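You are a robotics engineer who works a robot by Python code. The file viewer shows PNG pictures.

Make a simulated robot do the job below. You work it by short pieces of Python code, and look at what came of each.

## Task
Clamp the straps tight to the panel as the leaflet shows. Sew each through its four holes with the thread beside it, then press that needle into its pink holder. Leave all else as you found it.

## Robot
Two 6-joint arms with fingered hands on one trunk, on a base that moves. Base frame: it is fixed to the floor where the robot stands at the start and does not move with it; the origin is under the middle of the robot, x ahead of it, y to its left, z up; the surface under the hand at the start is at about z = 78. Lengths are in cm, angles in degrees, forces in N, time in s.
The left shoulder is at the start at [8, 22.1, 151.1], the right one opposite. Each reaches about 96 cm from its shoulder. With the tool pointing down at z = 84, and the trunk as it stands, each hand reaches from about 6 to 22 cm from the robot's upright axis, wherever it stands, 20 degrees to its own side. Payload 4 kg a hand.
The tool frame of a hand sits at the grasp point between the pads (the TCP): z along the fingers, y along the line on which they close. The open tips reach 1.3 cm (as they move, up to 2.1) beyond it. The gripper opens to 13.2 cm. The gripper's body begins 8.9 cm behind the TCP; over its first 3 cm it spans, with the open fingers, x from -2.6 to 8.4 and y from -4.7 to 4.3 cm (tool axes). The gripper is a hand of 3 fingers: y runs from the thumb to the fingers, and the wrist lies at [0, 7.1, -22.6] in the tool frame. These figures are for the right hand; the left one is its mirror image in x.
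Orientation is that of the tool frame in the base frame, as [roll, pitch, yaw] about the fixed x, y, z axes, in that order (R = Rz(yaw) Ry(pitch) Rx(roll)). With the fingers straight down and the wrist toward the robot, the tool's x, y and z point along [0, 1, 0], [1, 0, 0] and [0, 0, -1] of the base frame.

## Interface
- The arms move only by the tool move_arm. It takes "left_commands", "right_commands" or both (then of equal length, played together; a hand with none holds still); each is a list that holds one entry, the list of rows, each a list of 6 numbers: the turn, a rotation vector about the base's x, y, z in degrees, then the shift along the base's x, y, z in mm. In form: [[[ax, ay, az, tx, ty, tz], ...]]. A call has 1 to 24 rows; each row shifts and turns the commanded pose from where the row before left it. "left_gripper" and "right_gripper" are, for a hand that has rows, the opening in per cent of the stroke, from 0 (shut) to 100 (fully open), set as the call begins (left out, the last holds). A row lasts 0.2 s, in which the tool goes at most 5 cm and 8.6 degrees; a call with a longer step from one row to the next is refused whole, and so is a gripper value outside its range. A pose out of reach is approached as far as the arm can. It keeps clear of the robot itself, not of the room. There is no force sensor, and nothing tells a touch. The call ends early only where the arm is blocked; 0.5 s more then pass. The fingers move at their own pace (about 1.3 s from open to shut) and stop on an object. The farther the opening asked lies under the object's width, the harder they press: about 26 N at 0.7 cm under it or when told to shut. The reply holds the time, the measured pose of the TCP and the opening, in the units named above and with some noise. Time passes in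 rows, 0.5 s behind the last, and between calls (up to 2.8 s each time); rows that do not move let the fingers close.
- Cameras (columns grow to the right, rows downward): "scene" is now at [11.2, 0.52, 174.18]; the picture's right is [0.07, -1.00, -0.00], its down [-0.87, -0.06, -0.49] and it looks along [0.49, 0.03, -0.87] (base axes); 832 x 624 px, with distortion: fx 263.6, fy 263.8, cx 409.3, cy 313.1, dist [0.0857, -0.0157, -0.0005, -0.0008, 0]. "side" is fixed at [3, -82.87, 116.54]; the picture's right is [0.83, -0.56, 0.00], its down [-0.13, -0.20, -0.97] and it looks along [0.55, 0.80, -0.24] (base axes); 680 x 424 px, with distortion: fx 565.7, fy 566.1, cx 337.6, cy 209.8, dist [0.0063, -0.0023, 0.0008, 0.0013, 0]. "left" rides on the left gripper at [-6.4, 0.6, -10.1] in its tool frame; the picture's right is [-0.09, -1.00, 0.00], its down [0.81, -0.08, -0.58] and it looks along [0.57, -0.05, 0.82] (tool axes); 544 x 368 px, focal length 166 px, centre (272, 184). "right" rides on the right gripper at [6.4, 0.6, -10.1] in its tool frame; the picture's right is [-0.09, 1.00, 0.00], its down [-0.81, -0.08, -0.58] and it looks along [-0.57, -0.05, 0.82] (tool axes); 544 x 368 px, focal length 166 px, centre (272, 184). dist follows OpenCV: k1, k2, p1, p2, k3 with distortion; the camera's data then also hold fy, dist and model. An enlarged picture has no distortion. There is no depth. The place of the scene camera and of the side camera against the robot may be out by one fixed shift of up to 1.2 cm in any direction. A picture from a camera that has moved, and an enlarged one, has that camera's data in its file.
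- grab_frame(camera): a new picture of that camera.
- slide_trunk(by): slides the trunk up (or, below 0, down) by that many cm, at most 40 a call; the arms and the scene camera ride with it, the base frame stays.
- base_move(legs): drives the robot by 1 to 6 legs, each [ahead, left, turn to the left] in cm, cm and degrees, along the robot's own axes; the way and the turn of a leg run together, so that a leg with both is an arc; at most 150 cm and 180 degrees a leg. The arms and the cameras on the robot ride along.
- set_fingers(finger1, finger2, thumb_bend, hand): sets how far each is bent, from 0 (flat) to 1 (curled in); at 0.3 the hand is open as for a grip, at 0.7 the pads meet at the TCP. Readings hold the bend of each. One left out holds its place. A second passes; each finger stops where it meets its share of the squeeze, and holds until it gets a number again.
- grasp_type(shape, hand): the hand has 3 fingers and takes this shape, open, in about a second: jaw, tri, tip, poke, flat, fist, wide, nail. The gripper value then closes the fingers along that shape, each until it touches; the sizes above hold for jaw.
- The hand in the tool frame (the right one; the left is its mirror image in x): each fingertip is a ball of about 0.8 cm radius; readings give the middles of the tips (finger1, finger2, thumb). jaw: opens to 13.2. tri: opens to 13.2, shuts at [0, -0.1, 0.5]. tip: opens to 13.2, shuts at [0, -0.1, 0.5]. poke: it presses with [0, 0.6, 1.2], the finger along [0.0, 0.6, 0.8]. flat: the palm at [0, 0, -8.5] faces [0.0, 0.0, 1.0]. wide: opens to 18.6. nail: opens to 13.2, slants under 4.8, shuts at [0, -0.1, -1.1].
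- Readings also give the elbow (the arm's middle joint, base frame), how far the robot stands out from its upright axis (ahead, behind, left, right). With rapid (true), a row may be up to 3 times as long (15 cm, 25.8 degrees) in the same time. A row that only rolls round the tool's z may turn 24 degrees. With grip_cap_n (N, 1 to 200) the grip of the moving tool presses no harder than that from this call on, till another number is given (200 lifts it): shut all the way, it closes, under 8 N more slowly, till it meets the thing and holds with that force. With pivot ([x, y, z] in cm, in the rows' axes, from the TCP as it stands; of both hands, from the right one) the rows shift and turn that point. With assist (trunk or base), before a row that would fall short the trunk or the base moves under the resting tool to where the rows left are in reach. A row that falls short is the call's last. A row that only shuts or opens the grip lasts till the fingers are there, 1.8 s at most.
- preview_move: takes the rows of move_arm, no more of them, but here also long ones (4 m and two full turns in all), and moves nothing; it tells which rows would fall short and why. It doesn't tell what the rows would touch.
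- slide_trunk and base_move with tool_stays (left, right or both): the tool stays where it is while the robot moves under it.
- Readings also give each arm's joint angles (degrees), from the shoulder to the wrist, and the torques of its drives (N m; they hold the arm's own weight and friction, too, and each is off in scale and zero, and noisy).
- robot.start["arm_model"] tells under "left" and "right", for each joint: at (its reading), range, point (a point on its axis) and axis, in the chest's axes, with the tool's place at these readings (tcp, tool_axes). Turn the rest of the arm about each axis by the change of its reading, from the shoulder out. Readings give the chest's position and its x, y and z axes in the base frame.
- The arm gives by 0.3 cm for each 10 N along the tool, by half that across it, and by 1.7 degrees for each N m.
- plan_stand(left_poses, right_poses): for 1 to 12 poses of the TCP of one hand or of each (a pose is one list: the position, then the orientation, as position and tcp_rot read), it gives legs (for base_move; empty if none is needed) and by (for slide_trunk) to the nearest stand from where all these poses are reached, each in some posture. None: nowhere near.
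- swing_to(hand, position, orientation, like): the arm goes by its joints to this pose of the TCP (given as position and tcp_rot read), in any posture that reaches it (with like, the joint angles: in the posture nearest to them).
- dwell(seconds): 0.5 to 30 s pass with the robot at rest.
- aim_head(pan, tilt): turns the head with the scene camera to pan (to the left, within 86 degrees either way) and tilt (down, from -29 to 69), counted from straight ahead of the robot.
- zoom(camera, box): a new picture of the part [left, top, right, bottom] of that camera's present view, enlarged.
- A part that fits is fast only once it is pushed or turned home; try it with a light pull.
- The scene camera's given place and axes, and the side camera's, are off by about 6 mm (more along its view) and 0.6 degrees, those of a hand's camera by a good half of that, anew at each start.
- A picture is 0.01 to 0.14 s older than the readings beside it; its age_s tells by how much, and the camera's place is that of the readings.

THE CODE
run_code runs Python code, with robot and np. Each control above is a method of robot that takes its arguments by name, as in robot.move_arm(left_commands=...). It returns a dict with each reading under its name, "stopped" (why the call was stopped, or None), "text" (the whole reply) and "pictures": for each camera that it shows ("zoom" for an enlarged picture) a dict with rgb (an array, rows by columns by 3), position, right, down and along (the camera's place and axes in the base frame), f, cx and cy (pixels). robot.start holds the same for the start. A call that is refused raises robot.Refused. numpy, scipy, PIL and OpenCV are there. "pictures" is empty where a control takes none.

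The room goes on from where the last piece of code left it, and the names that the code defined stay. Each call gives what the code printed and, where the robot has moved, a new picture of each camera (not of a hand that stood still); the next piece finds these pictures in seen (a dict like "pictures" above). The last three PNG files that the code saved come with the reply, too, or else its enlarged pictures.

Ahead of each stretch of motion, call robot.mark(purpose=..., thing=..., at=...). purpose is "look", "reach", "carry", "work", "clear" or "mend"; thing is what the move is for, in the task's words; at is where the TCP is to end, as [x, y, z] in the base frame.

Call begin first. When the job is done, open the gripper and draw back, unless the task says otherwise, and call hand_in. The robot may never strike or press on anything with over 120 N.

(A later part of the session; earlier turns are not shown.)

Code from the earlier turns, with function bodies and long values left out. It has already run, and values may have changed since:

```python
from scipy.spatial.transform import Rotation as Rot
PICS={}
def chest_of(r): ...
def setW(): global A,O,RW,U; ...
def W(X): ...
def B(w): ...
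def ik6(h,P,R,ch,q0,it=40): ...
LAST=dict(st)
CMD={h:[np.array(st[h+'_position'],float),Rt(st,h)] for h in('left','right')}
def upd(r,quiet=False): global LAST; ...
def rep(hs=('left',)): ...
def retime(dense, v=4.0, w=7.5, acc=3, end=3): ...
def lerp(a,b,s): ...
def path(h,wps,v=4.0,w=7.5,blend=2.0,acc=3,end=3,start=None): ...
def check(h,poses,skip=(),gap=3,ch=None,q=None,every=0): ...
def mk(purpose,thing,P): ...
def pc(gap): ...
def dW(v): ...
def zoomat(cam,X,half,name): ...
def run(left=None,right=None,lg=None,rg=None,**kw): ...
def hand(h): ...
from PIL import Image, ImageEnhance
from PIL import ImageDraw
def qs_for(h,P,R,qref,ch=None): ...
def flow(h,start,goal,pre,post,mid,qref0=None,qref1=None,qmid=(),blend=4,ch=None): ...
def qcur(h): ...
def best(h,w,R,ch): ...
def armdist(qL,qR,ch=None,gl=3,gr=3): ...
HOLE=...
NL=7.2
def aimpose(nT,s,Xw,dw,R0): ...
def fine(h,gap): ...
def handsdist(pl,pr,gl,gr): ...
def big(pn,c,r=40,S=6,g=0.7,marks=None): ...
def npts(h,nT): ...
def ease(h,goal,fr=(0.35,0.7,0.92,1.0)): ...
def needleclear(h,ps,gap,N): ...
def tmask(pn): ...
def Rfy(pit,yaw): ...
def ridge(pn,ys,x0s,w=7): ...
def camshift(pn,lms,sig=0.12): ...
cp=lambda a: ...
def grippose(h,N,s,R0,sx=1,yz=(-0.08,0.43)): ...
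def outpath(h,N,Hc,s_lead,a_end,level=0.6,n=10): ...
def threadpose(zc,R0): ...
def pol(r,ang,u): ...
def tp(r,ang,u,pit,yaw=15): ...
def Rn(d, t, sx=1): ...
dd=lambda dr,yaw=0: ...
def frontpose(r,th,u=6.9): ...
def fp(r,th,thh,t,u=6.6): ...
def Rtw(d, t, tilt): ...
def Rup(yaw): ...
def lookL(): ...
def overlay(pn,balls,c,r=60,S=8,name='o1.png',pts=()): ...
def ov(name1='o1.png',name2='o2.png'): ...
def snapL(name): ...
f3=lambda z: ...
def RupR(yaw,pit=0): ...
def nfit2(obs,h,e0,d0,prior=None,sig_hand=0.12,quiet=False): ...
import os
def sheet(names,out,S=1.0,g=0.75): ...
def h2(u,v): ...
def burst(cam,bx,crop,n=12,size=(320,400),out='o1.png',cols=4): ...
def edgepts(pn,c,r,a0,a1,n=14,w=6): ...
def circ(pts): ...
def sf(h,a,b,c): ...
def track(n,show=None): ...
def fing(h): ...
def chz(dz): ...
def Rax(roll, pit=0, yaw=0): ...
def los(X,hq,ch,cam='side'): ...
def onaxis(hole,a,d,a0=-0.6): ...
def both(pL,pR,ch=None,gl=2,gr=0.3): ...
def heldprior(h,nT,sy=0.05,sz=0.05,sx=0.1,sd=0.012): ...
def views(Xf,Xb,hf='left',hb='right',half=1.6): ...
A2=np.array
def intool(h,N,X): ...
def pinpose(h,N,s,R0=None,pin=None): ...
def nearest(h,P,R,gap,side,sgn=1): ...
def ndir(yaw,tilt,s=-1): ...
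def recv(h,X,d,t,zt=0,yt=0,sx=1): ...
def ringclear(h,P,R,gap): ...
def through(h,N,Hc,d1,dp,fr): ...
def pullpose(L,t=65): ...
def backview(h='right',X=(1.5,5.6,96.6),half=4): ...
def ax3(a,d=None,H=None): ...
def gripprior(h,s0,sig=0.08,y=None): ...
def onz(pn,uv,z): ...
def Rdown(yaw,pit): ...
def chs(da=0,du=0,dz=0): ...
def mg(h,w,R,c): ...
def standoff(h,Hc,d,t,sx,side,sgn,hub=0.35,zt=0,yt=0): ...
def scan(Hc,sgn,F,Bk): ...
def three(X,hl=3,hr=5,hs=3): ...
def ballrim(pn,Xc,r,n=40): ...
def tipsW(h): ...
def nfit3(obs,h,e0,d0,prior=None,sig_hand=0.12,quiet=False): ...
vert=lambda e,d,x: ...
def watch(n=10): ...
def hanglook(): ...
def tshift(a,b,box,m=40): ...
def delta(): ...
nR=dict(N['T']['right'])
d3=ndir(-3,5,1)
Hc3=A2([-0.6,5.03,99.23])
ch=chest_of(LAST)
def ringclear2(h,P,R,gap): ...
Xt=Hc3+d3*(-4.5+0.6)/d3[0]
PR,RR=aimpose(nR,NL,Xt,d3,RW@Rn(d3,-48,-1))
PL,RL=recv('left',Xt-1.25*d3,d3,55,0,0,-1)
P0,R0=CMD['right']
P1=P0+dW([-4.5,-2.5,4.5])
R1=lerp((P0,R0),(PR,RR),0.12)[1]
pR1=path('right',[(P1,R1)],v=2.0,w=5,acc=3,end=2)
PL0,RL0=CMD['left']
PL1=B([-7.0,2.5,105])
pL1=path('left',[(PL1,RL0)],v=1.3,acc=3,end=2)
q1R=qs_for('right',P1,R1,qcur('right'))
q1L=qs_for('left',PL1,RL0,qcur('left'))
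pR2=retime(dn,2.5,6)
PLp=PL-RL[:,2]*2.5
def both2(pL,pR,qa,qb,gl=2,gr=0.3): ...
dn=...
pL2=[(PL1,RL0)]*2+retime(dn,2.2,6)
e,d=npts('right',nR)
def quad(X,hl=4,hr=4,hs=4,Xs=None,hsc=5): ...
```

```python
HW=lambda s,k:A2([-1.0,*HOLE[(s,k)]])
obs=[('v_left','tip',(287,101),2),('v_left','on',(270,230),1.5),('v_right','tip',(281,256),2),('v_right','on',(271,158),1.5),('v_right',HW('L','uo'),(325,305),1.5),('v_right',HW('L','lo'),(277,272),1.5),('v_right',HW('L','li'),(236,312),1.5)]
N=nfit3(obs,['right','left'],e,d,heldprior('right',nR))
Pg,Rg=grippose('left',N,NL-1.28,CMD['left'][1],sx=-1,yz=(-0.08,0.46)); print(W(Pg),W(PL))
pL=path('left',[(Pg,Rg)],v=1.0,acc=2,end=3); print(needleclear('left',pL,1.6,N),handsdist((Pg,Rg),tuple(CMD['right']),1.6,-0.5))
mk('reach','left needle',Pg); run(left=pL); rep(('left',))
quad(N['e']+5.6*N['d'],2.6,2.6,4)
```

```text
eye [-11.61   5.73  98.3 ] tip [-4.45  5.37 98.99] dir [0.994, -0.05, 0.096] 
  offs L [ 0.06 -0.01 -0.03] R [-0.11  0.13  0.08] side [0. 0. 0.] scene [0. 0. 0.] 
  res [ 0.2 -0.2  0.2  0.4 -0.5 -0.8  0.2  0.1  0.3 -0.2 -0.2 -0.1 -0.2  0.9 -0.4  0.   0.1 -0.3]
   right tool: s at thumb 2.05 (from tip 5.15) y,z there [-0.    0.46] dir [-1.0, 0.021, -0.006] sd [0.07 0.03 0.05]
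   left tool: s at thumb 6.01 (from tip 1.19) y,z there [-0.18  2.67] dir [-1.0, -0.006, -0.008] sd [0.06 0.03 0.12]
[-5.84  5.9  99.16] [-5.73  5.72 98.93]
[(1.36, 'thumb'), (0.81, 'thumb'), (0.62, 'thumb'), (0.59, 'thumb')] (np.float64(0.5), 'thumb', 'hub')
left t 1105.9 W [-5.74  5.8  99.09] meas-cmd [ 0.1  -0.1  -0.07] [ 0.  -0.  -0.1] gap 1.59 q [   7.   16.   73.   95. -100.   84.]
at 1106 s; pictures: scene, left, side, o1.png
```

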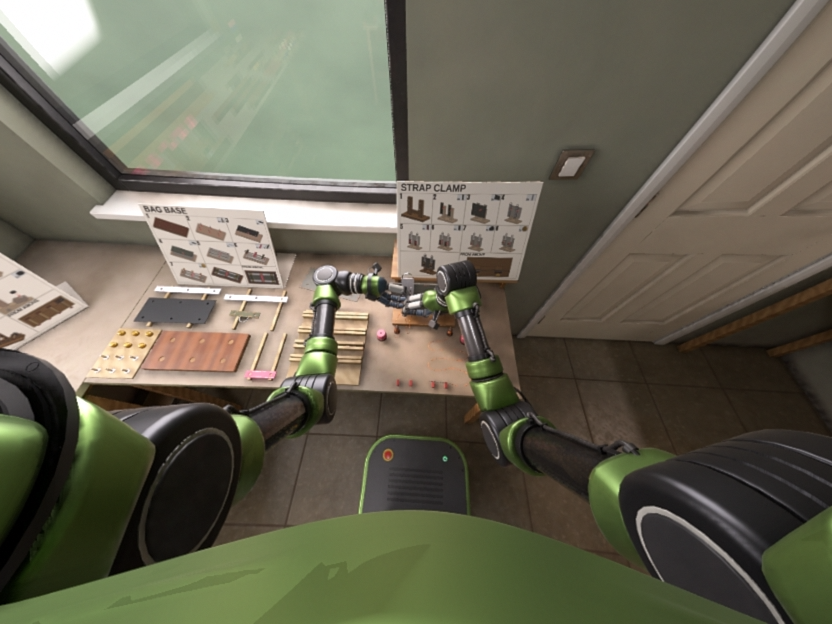

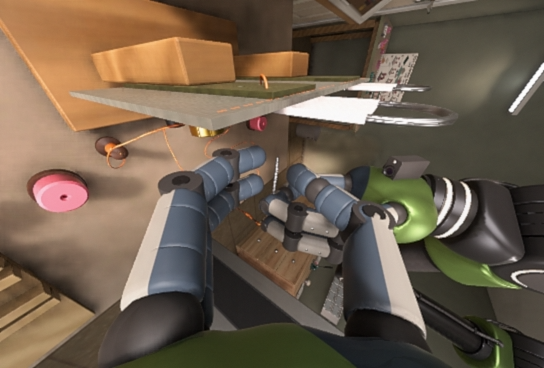

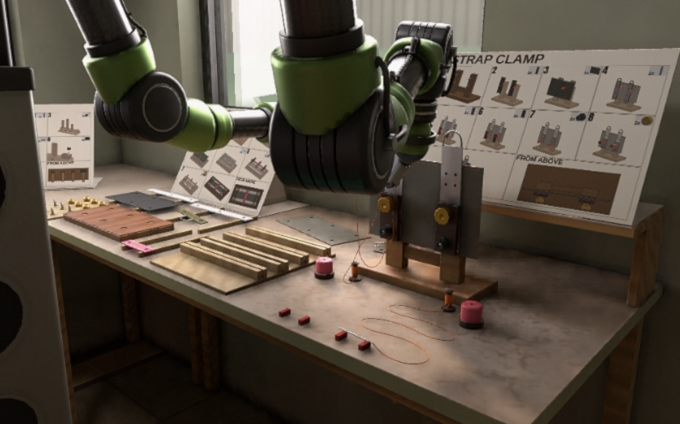

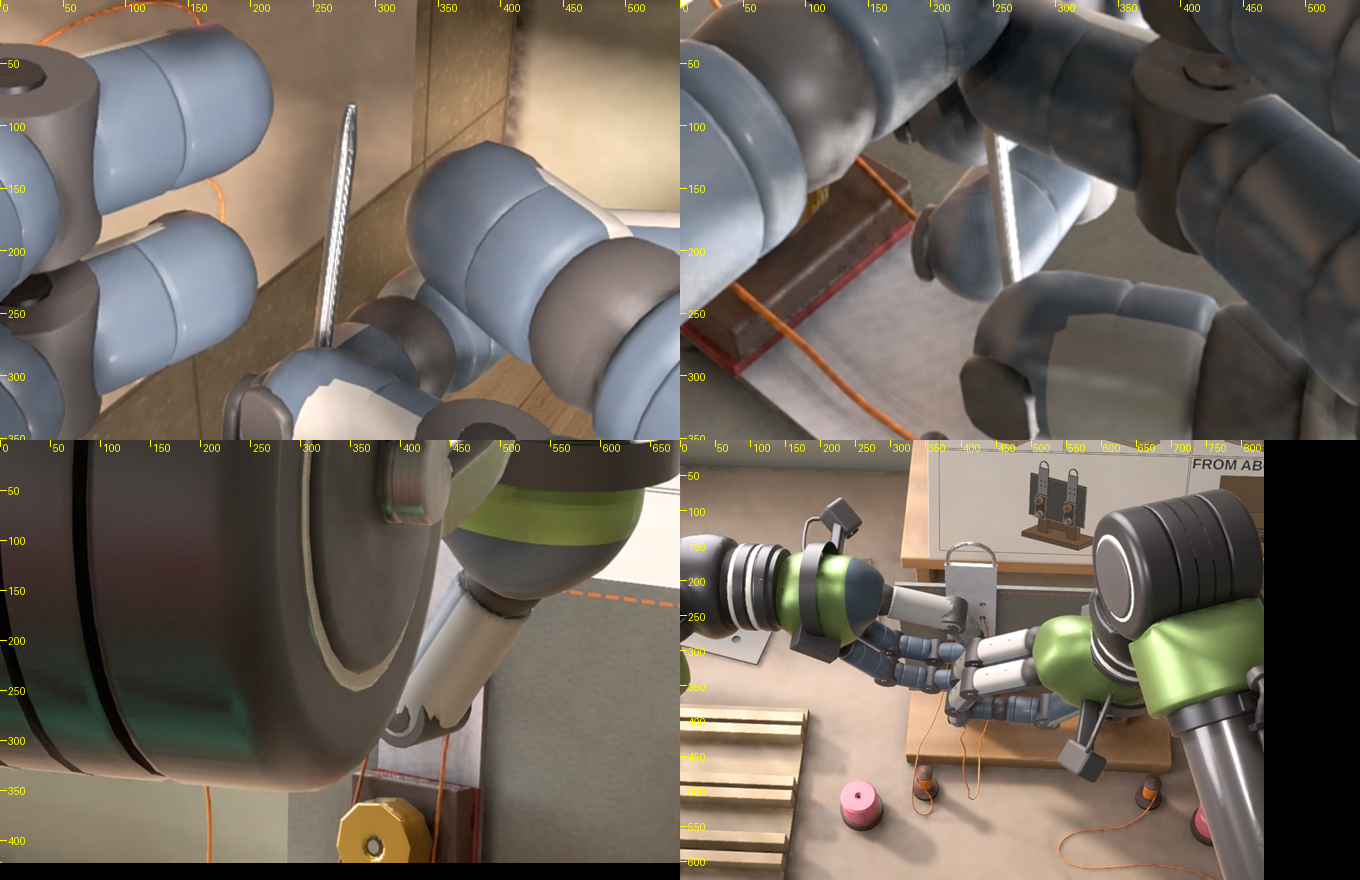

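```python
def pair(a,ca,b,cb,r=113,S=3,ma=None,mb=None,g=0.65):
    im=Image.new('RGB',(1360,2*r*S)); im.paste(big(a,ca,r=r,S=S,marks=ma,g=g),(0,0)); im.paste(big(b,cb,r=r,S=S,marks=mb,g=g),(680,0)); im.save('o2.png')
def tipmarks(pn,h,N=None):
    T=tipsW(h); off=0 if N is None else N['off'][h]-N['off'].get(PICS[pn]['cam'],0)
    return [ballrim(pn,T[i]+off,0.8) for i in range(3)]
def nmarks(pn,N): return [np.array([N['e']+s*N['d']-N['off'].get(PICS[pn]['cam'],0) for s in(0,0.78,2,3,4,5,6,6.6,7.2)])]
pair('v_left',(275,180),'v_right',(270,205),ma=tipmarks('v_left','left',N)+nmarks('v_left',N),mb=tipmarks('v_right','left',N)+nmarks('v_right',N))
```

```text
at 1106 s; pictures: o2.png
```

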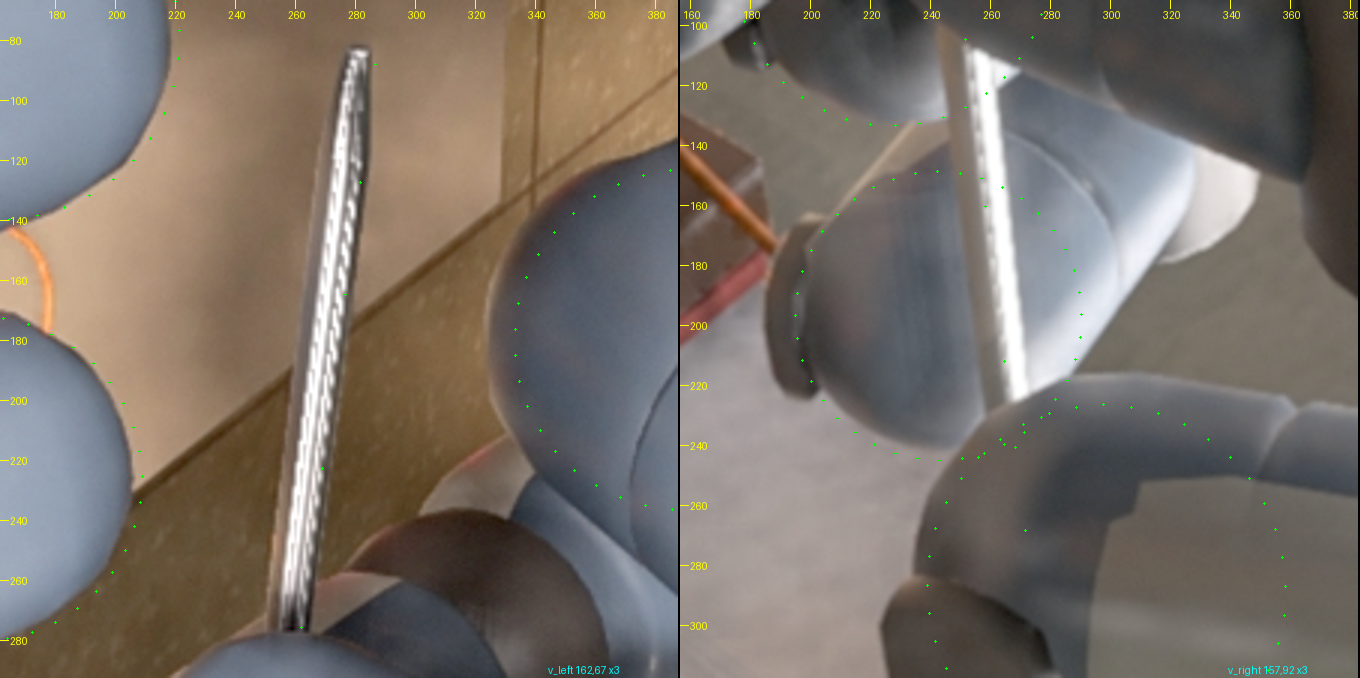

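```python
def rims(h):
    g=LAST[h+'_finger_gap']; m=1 if h=='right' else -1
    return ('rim',h,(1.2*m,g/2+0.8,0.51),0.8),('rim',h,(-1.2*m,g/2+0.8,0.51),0.8),('rim',h,(0,-g/2-0.9,0.40),0.89)
fc,fb,th=rims('left')
obs=[('v_left','tip',(281,82),2.5),('v_left','on',(258.5,270),1.5),('v_right','on',(253,120),1.5),('v_right','on',(264,220),1.5)]
obs+=[('v_right',fc,p,2) for p in((220,236),(240,241),(215,161))]+[('v_right',th,p,2) for p in((234.5,280),(240,252),(252,233),(270,222))]+[('v_right',fb,p,2) for p in((200,122),(225,132))]
N=nfit3(obs,['right','left'],N['e'],N['d'],heldprior('right',N['T']['right']))
```

```text
eye [-11.55   5.71  98.28] tip [-4.39  5.33 98.9 ] dir [0.995, -0.052, 0.087] 
  offs L [ 0.05 -0.07 -0.05] R [-0.05  0.07  0.05] side [0. 0. 0.] scene [0. 0. 0.] 
  res [ 0.2 -0.  -0.1  0.   0.3  0.  -0.6 -2.  -0.4  0.5  1.3  0.6  0.   0.9  0.1 -0.8  0.5 -0.  -0.7  0.4]
   right tool: s at thumb 2.06 (from tip 5.14) y,z there [-0.04  0.48] dir [-1.0, 0.014, -0.001] sd [0.05 0.03 0.04]
   left tool: s at thumb 5.87 (from tip 1.33) y,z there [-0.01  0.49] dir [-1.0, 0.007, 0.004] sd [0.04 0.02 0.02]
at 1106 s; pictures: none, as the robot has not moved
```

```python
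run(left=[tuple(CMD['left'])],lg=0,grip_cap_n=5); upd(robot.dwell(seconds=0.5)); fing('left'); fing('right')
quad(N['e']+4.6*N['d'],3.6,3.6,14,B([-6,4,90]))
```

```text
left t 1107.6 [[-1.21, 0.74, 0.51], [1.22, 0.76, 0.48], [0.05, -0.8, 0.35]] D 1.55
right t 1107.6 [[1.24, 0.62, 0.49], [-1.14, 0.5, 0.56], [0.03, -0.61, 0.32]] D 1.17
at 1109 s; pictures: scene, left, side, o1.png
```

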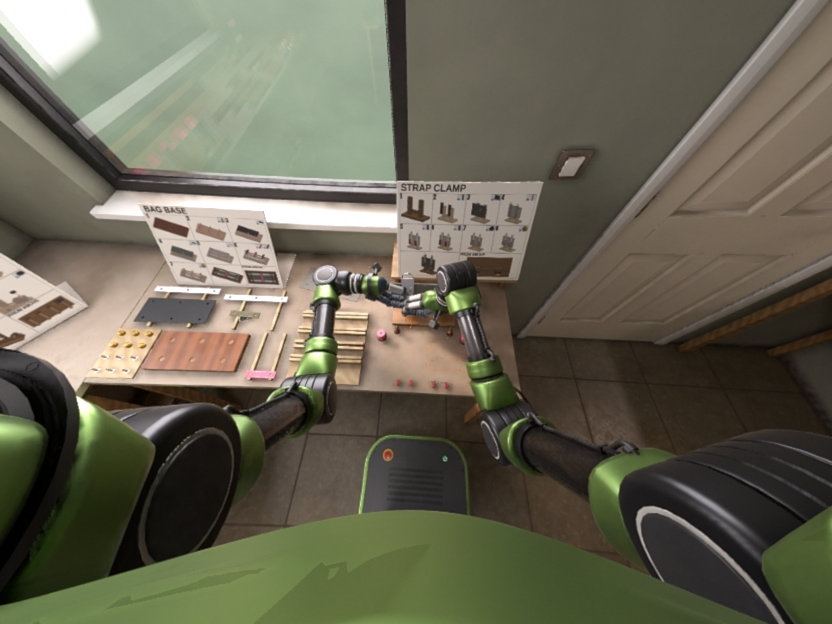

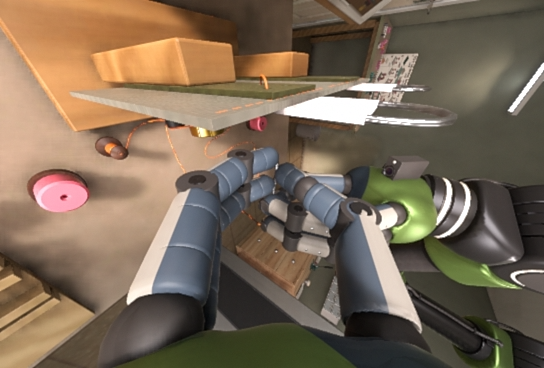

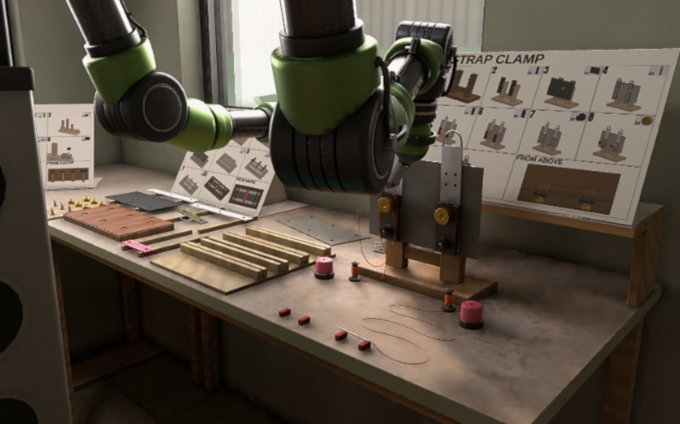

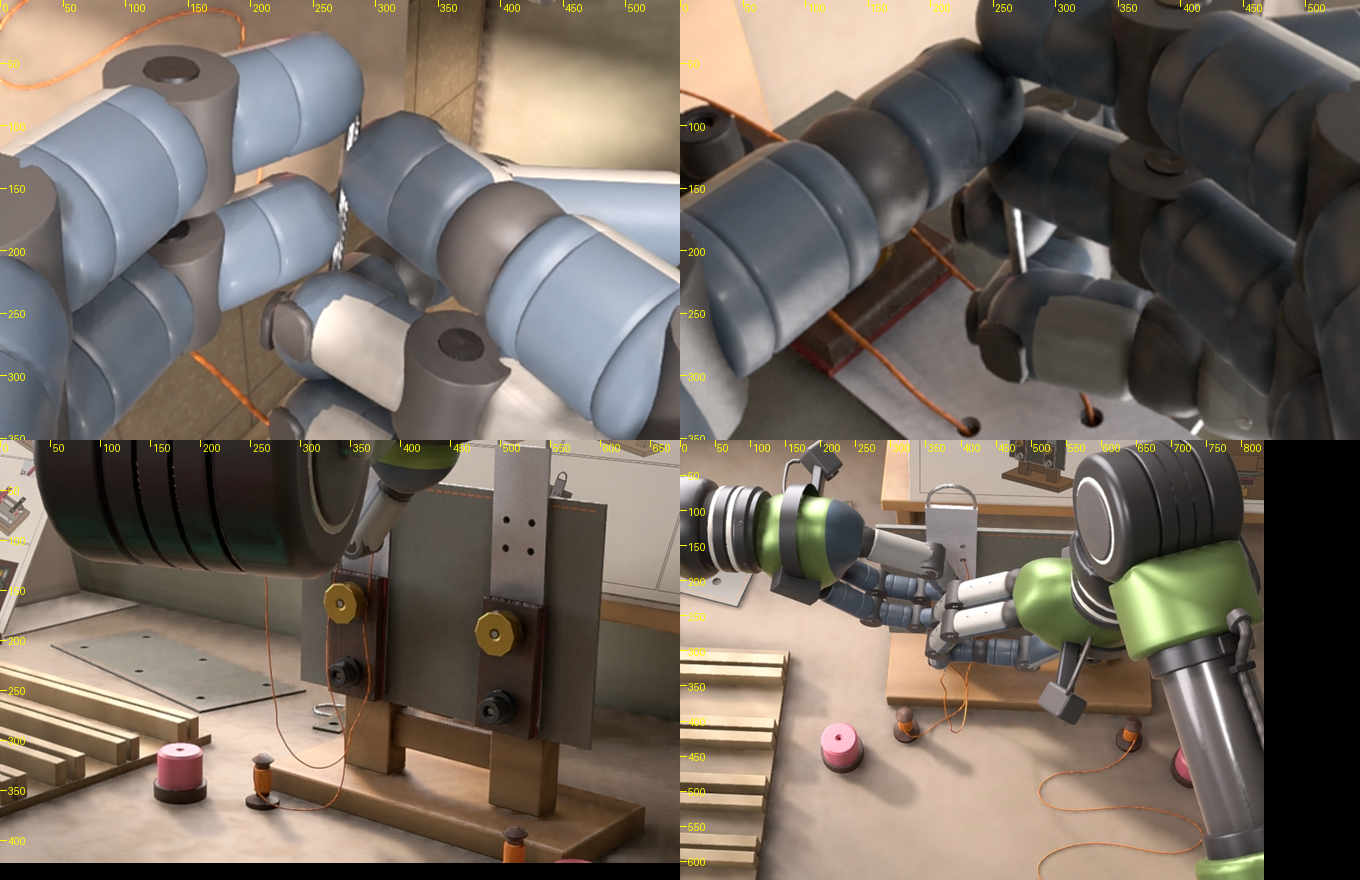

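```python
nL=dict(N['T']['left'])
def regrip(h,N,s,t,yt,sx,yz=(-0.06,0.46)):
    """commanded pose: thumb at needle point s, hand tilted t about the needle, turned yt about its z"""
    dc=CMD[h][0]-(hand(h)[0]+N['off'][h]); dR=CMD[h][1]@hand(h)[1].T; dw=RW.T@N['d']; dd=dw*np.sign(dw[0])
    R=RW@Rn(dd,t,sx)@Rot.from_euler('z',yt,degrees=True).as_matrix(); return N['e']+s*N['d']-R@[0,*yz]+dc,R
Pg,Rg=regrip('right',N,1.3,-38,-7,-1); print(W(Pg),best('right',W(Pg),Rg,ch),handsdist(tuple(CMD['left']),(Pg,Rg),-0.1,1.5))
pR=[tuple(CMD['right'])]*2+ease('right',(Pg,Rg),(0.25,0.55,0.8,0.95,1.0)); print(needleclear('right',pR,1.6,N))
mk('reach','left needle',Pg); run(right=pR,rg=pc(1.6)); rep(('right',)); fing('left')
quad(N['e']+2*N['d'],3.0,3.0,14,B([-6,4,90]))
```

```text
[-10.42   5.31  98.78] [(8, [-25, 12, 102, -6, -107, -69])] (np.float64(1.2), 'hub', 'fing')
[(0.63, 'thumb'), (0.63, 'thumb'), (0.63, 'thumb'), (0.6, 'fing'), (0.56, 'fing'), (0.53, 'fing'), (0.52, 'fing')]
right t 1111.6 W [-10.33   5.39  98.78] meas-cmd [ 0.08  0.09 -0.  ] [-0.1  0.1  0.3] gap 1.72 q [ -26.   11.  104.   -6. -107.  -69.]
left t 1111.6 [[-1.21, 0.74, 0.51], [1.22, 0.76, 0.48], [0.05, -0.8, 0.35]] D 1.55
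at 1112 s; pictures: scene, right, side, o1.png
```

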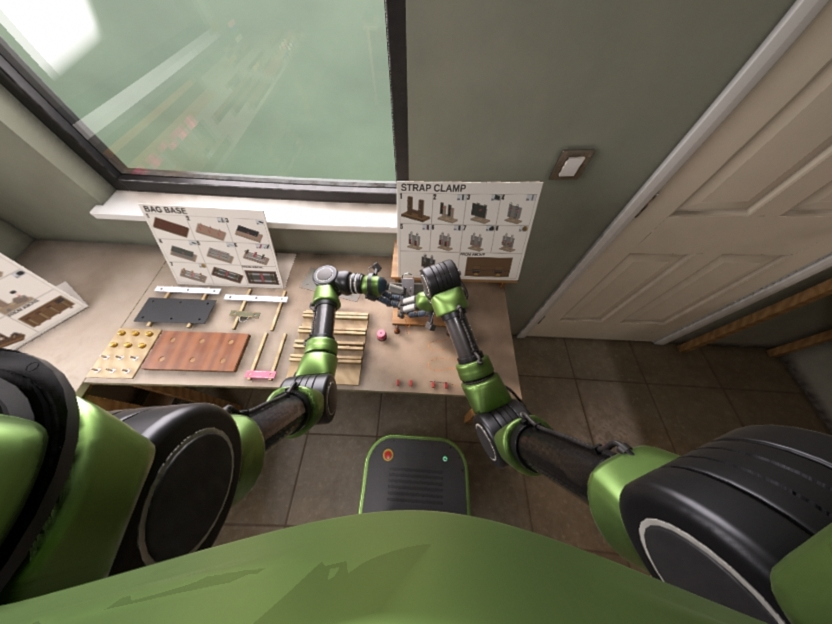

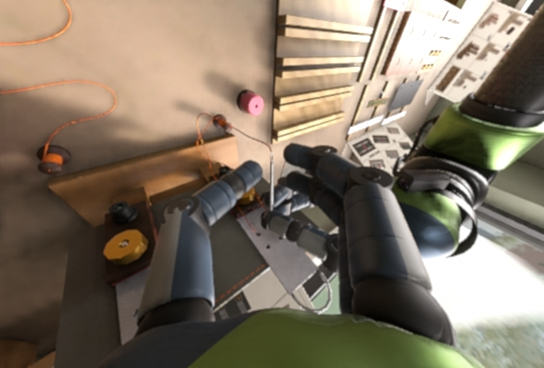

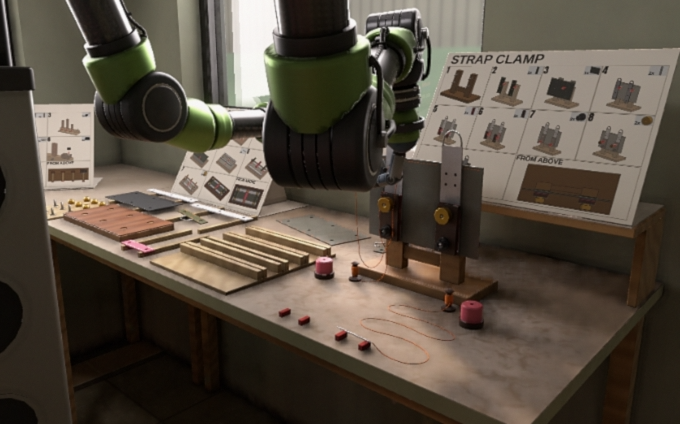

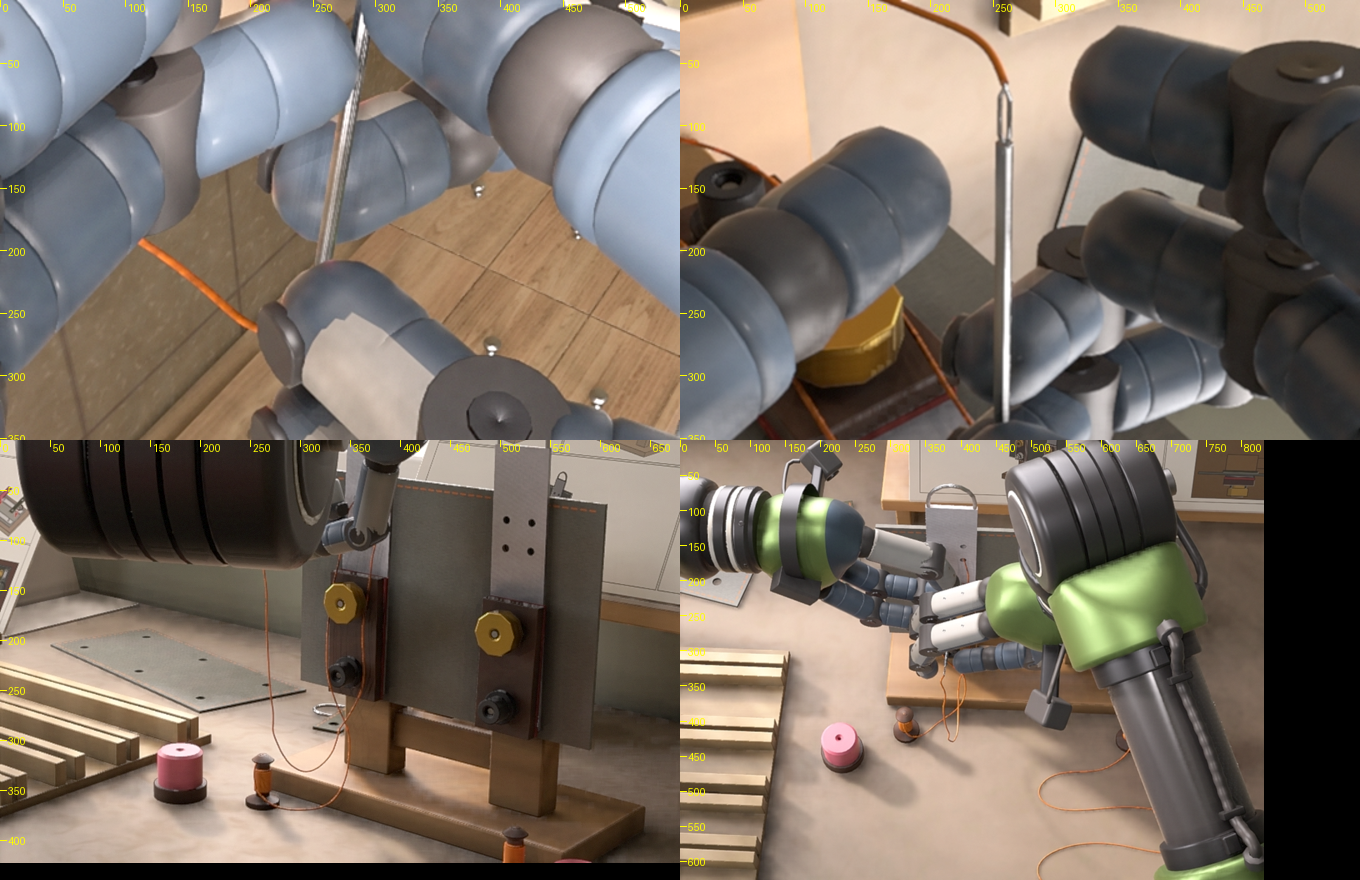

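```python
pair('v_left',(280,170),'v_right',(270,170),ma=tipmarks('v_left','right',N)+nmarks('v_left',N),mb=tipmarks('v_right','right',N)+nmarks('v_right',N))
```

```text
at 1112 s; pictures: o2.png
```

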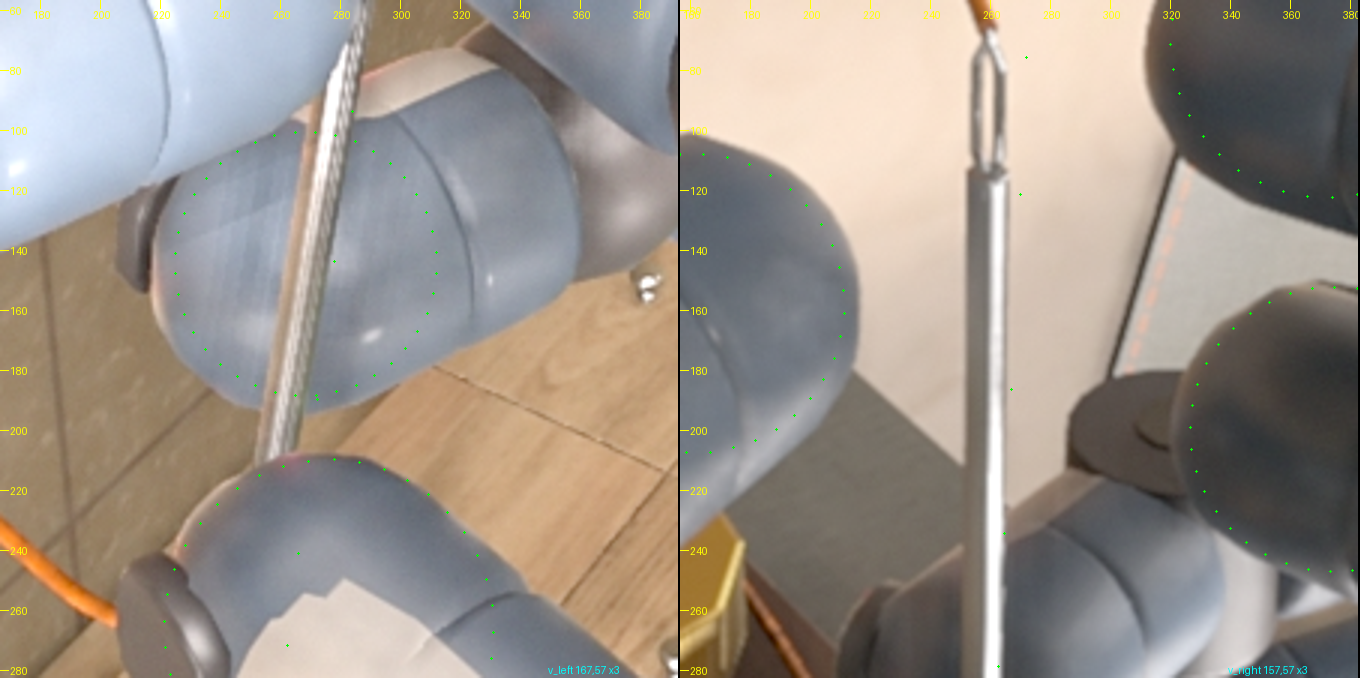

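```python
LAST['right_finger_gap']=1.6; fc,fb,th=rims('right')
obs=[('v_right','eye',(260,66.5),2),('v_right','sh',(259,114),2),('v_right','on',(258,270),1.2),('v_left','on',(275,100),1.2),('v_left','on',(259.5,200),1.2)]
obs+=[('v_left',th,p,2) for p in((217,150),(225,173),(245,190),(270,194),(228,113))]+[('v_left',fb,p,2) for p in((225,237),(237,221),(255,211),(278,207))]
def gp(h,s0,sig=0.06,sy=0.08):
    P,R=hand(h); k=5 if h=='left' else 8
    def pr(e,d,x):
        m=R.T@(e+s0*d-P-x[k:k+3]); return [m[0]/0.1,(m[1]+0.03)/sy,(m[2]-0.47)/sig]
    return pr
N=nfit3(obs,['left','right'],N['e'],N['d'],gp('left',5.87))
```

```text
eye [-11.55   5.71  98.01] tip [-4.41  5.34 98.94] dir [0.99, -0.052, 0.129] 
  offs L [ 0.02 -0.11 -0.05] R [-0.02  0.11  0.05] side [0. 0. 0.] scene [0. 0. 0.] 
  res [-0.2  0.3  0.2 -0.3  0.1 -0.4  0.2  0.3  0.1 -0.3 -0.7  0.9 -0.3 -0.3 -0.8 -0.3  0.   0.8  0.2]
   left tool: s at thumb 5.87 (from tip 1.33) y,z there [0.04 0.48] dir [-0.999, -0.028, -0.02] sd [0.06 0.04 0.05]
   right tool: s at thumb 1.33 (from tip 5.87) y,z there [-0.18  0.61] dir [-0.995, -0.098, -0.036] sd [0.03 0.02 0.03]
at 1112 s; pictures: none, as the robot has not moved
```

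```python
def regrip(h,N,s,t,yt,sx,yz=(-0.06,0.46)):
    dc=CMD[h][0]-(hand(h)[0]+N['off'][h]); dR=CMD[h][1]@hand(h)[1].T; dw=RW.T@N['d']; dd=dw*np.sign(dw[0])
    R=RW@Rn(dd,t,sx)@Rot.from_euler('z',yt,degrees=True).as_matrix(); return N['e']+s*N['d']-R@[0,*yz]+dc,dR@R
Pg,Rg=regrip('right',N,1.3,-38,-7,-1)
run(right=ease('right',(Pg,Rg),(0.6,1.0))); rep(('right',))
quad(N['e']+2*N['d'],3.0,3.0,14,B([-6,4,90])); os.remove('o1.png')
pair('v_left',(280,170),'v_right',(270,170),ma=tipmarks('v_left','right',N)+nmarks('v_left',N),mb=tipmarks('v_right','right',N)+nmarks('v_right',N))
```

```text
right t 1112.4 W [-10.34   5.3   98.53] meas-cmd [ 0.09 -0.   -0.06] [ 0.1  0.1 -0.1] gap 1.72 q [ -26.   10.  105.   -8. -105.  -69.]
at 1112 s; pictures: scene, side, o2.png
```

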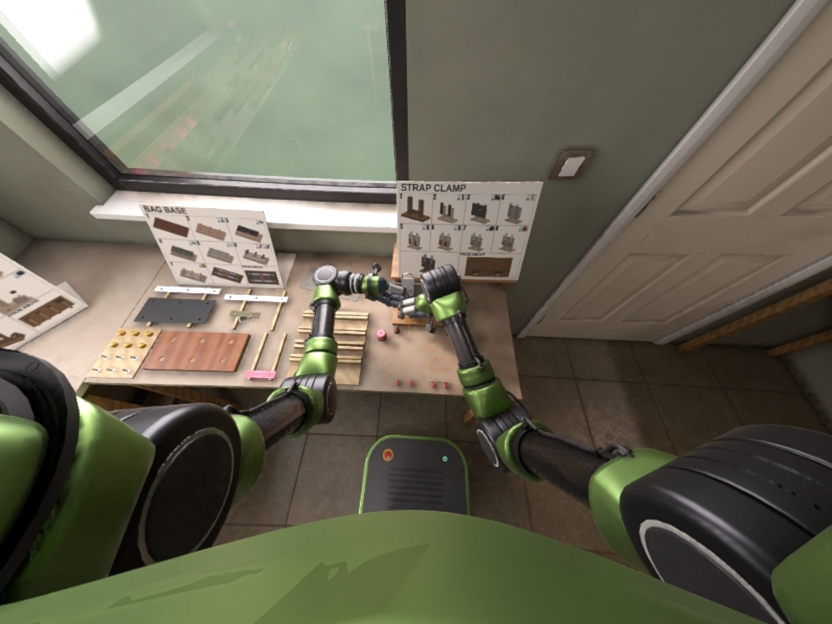

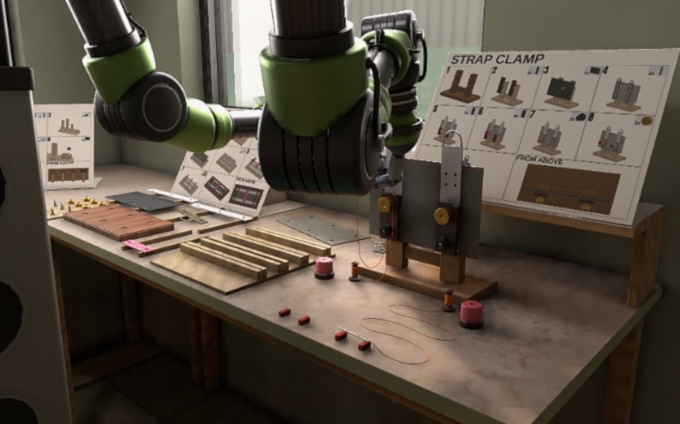

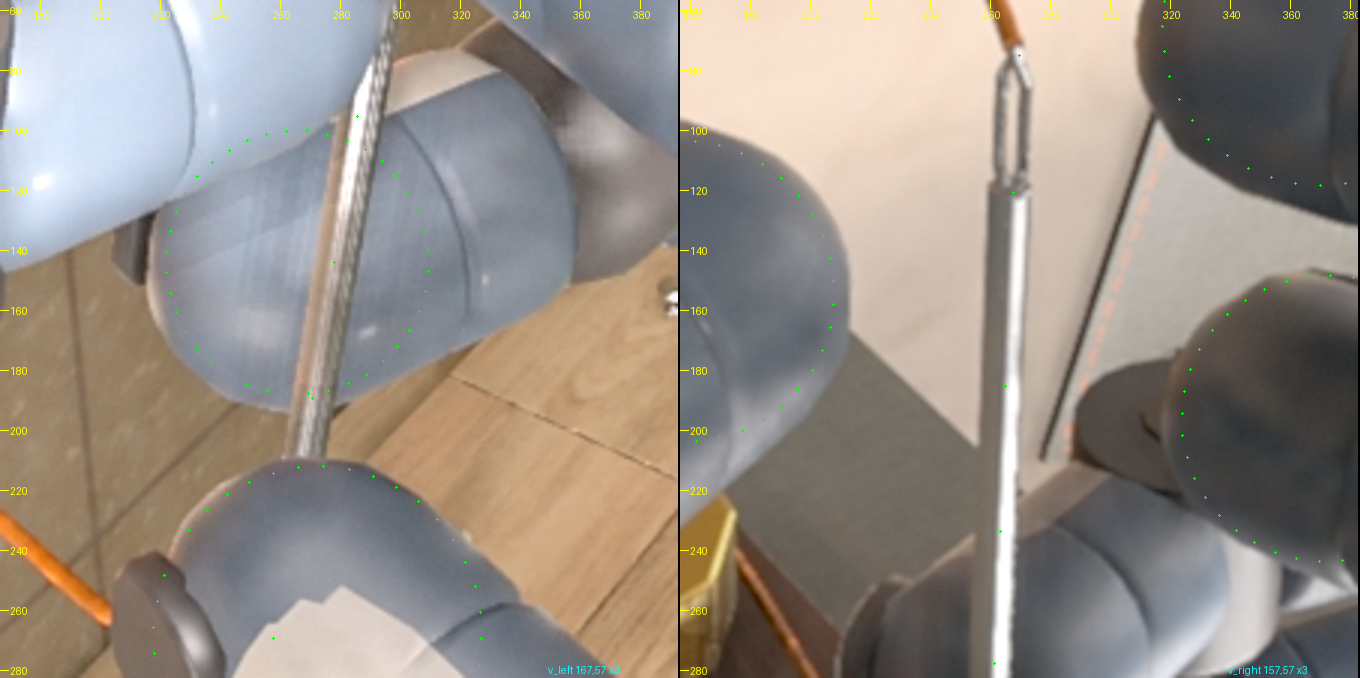

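```python
LAST['right_finger_gap']=1.6; fc,fb,th=rims('right')
obs=[('v_right','eye',(269,72),2),('v_right','sh',(266,119),2),('v_right','on',(260,270),1.2),('v_left','on',(285,100),1.2),('v_left','on',(269,200),1.2)]
obs+=[('v_left',th,p,2) for p in((215.5,150),(223,173),(243,190),(260,194))]+[('v_left',fb,p,2) for p in((224,239),(236,223),(254,212),(277,209))]
N=nfit3(obs,['left','right'],N['e'],N['d'],gp('left',5.87)); T=N['T']['right']; zz=(T['eT']+1.3*T['dT'])[2]
if abs(zz-0.46)<0.05:
    run(right=[tuple(CMD['right'])],rg=0,grip_cap_n=5); upd(robot.dwell(seconds=0.5)); fing('right'); fing('left'); nR=dict(T)
    quad(N['e']+3*N['d'],3.6,3.6,14,B([-6,4,90]))
```

```text
eye [-11.58   5.7   98.  ] tip [-4.45  5.3  98.94] dir [0.99, -0.055, 0.13] 
  offs L [ 0.   -0.12 -0.05] R [-0.    0.12  0.05] side [0. 0. 0.] scene [0. 0. 0.] 
  res [-0.3  0.3  0.3 -0.3  0.2 -0.3  0.2  0.5  0.4 -0.1 -0.6 -0.4 -0.2 -0.1 -0.   0.1  0.7  0.4]
   left tool: s at thumb 5.88 (from tip 1.32) y,z there [0.03 0.5 ] dir [-0.999, -0.031, -0.017] sd [0.06 0.04 0.05]
   right tool: s at thumb 1.26 (from tip 5.94) y,z there [-0.03  0.43] dir [-0.993, -0.12, -0.002] sd [0.03 0.02 0.03]
right t 1114.4 [[1.13, 0.73, 0.49], [-1.22, 0.62, 0.51], [0.01, -0.93, 0.44]] D 1.60
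left t 1114.4 [[-1.25, 0.65, 0.57], [1.22, 0.76, 0.48], [0.05, -0.8, 0.35]] D 1.51
at 1114 s; pictures: scene, right, side, o1.png
```

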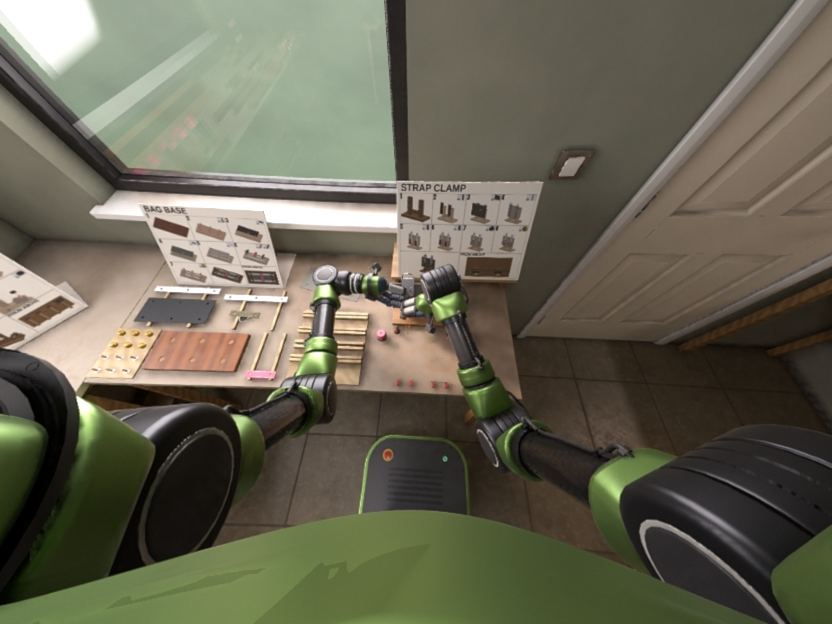

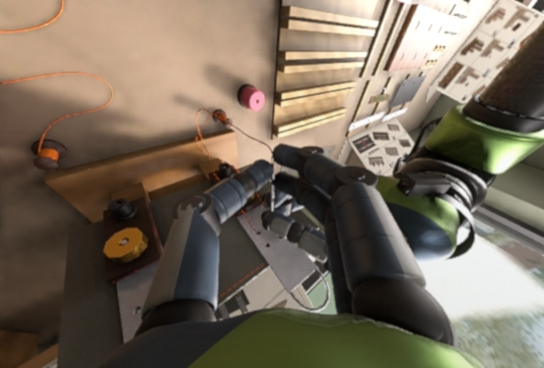

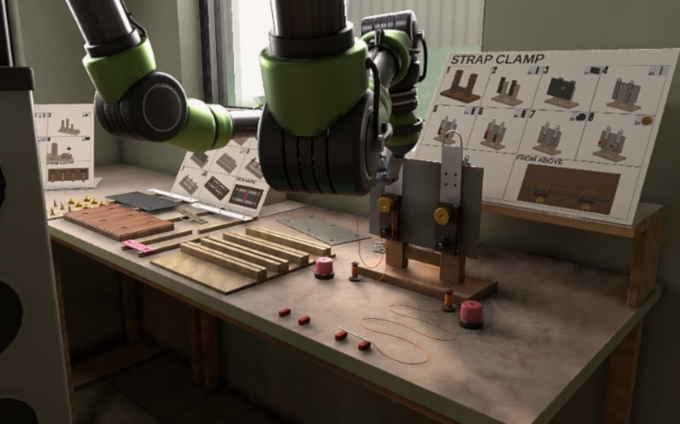

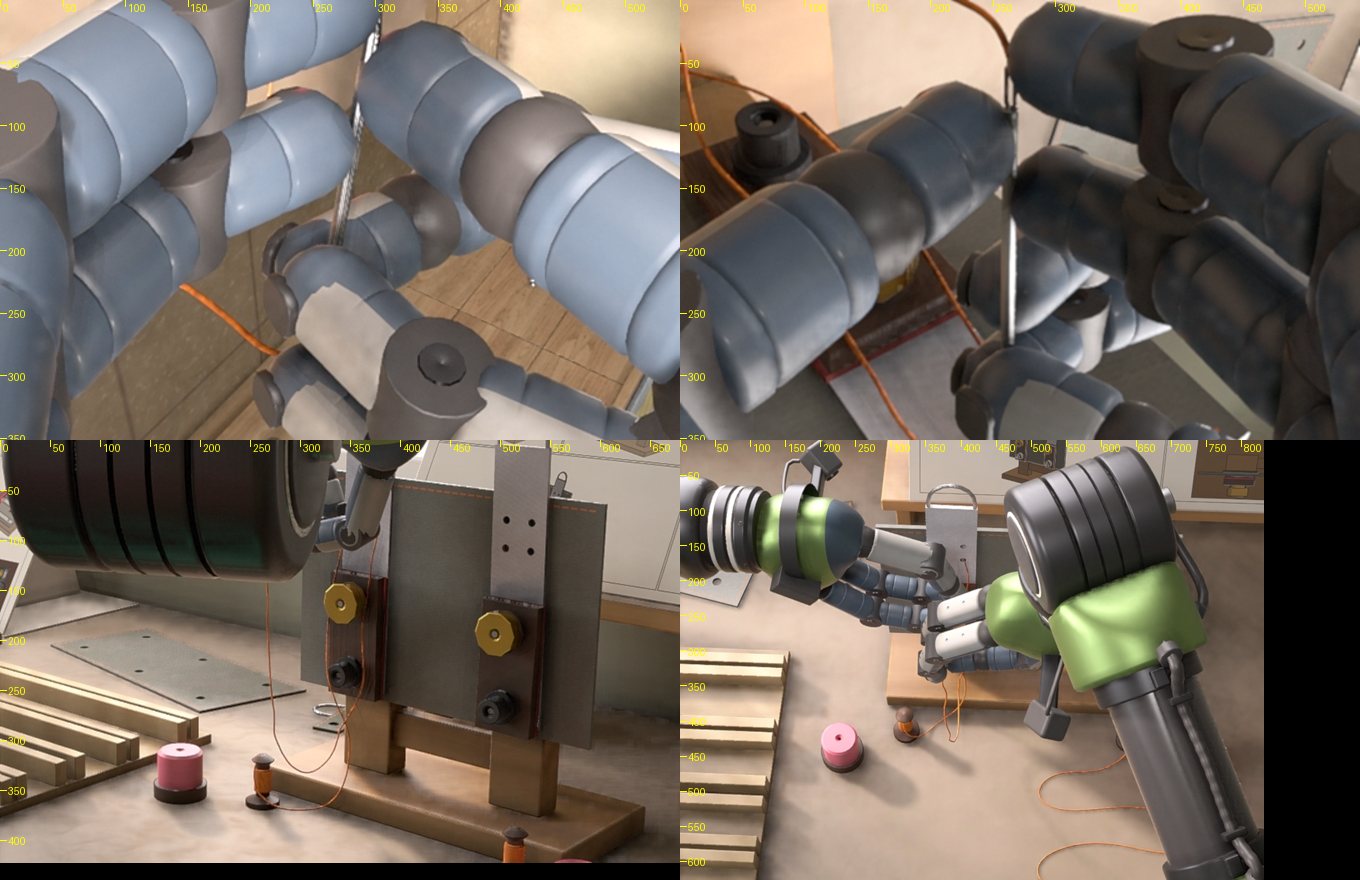

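```python
P,R=CMD['left']; PLb,RLb=recv('left',Hc3+2.6*d3,d3,52,0,6,-1)
mk('clear','left needle',PLb)
run(left=[(P,R)]*2+ease('left',(P-R[:,2]*2.5,R),(0.3,0.7,1.0)),lg=pc(1.6)); fing('right')
quad(N['e']+4.6*N['d'],3.6,3.6,4,B([-2,5,99])); 
pair('v_left',(280,170),'v_right',(270,190),ma=tipmarks('v_left','right',N)+nmarks('v_left',N),mb=nmarks('v_right',N))
```

```text
right t 1116.7 [[1.13, 0.73, 0.49], [-1.22, 0.62, 0.51], [0.01, -0.83, 0.41]] D 1.50
at 1117 s; pictures: scene, left, side, o1.png, o2.png
```

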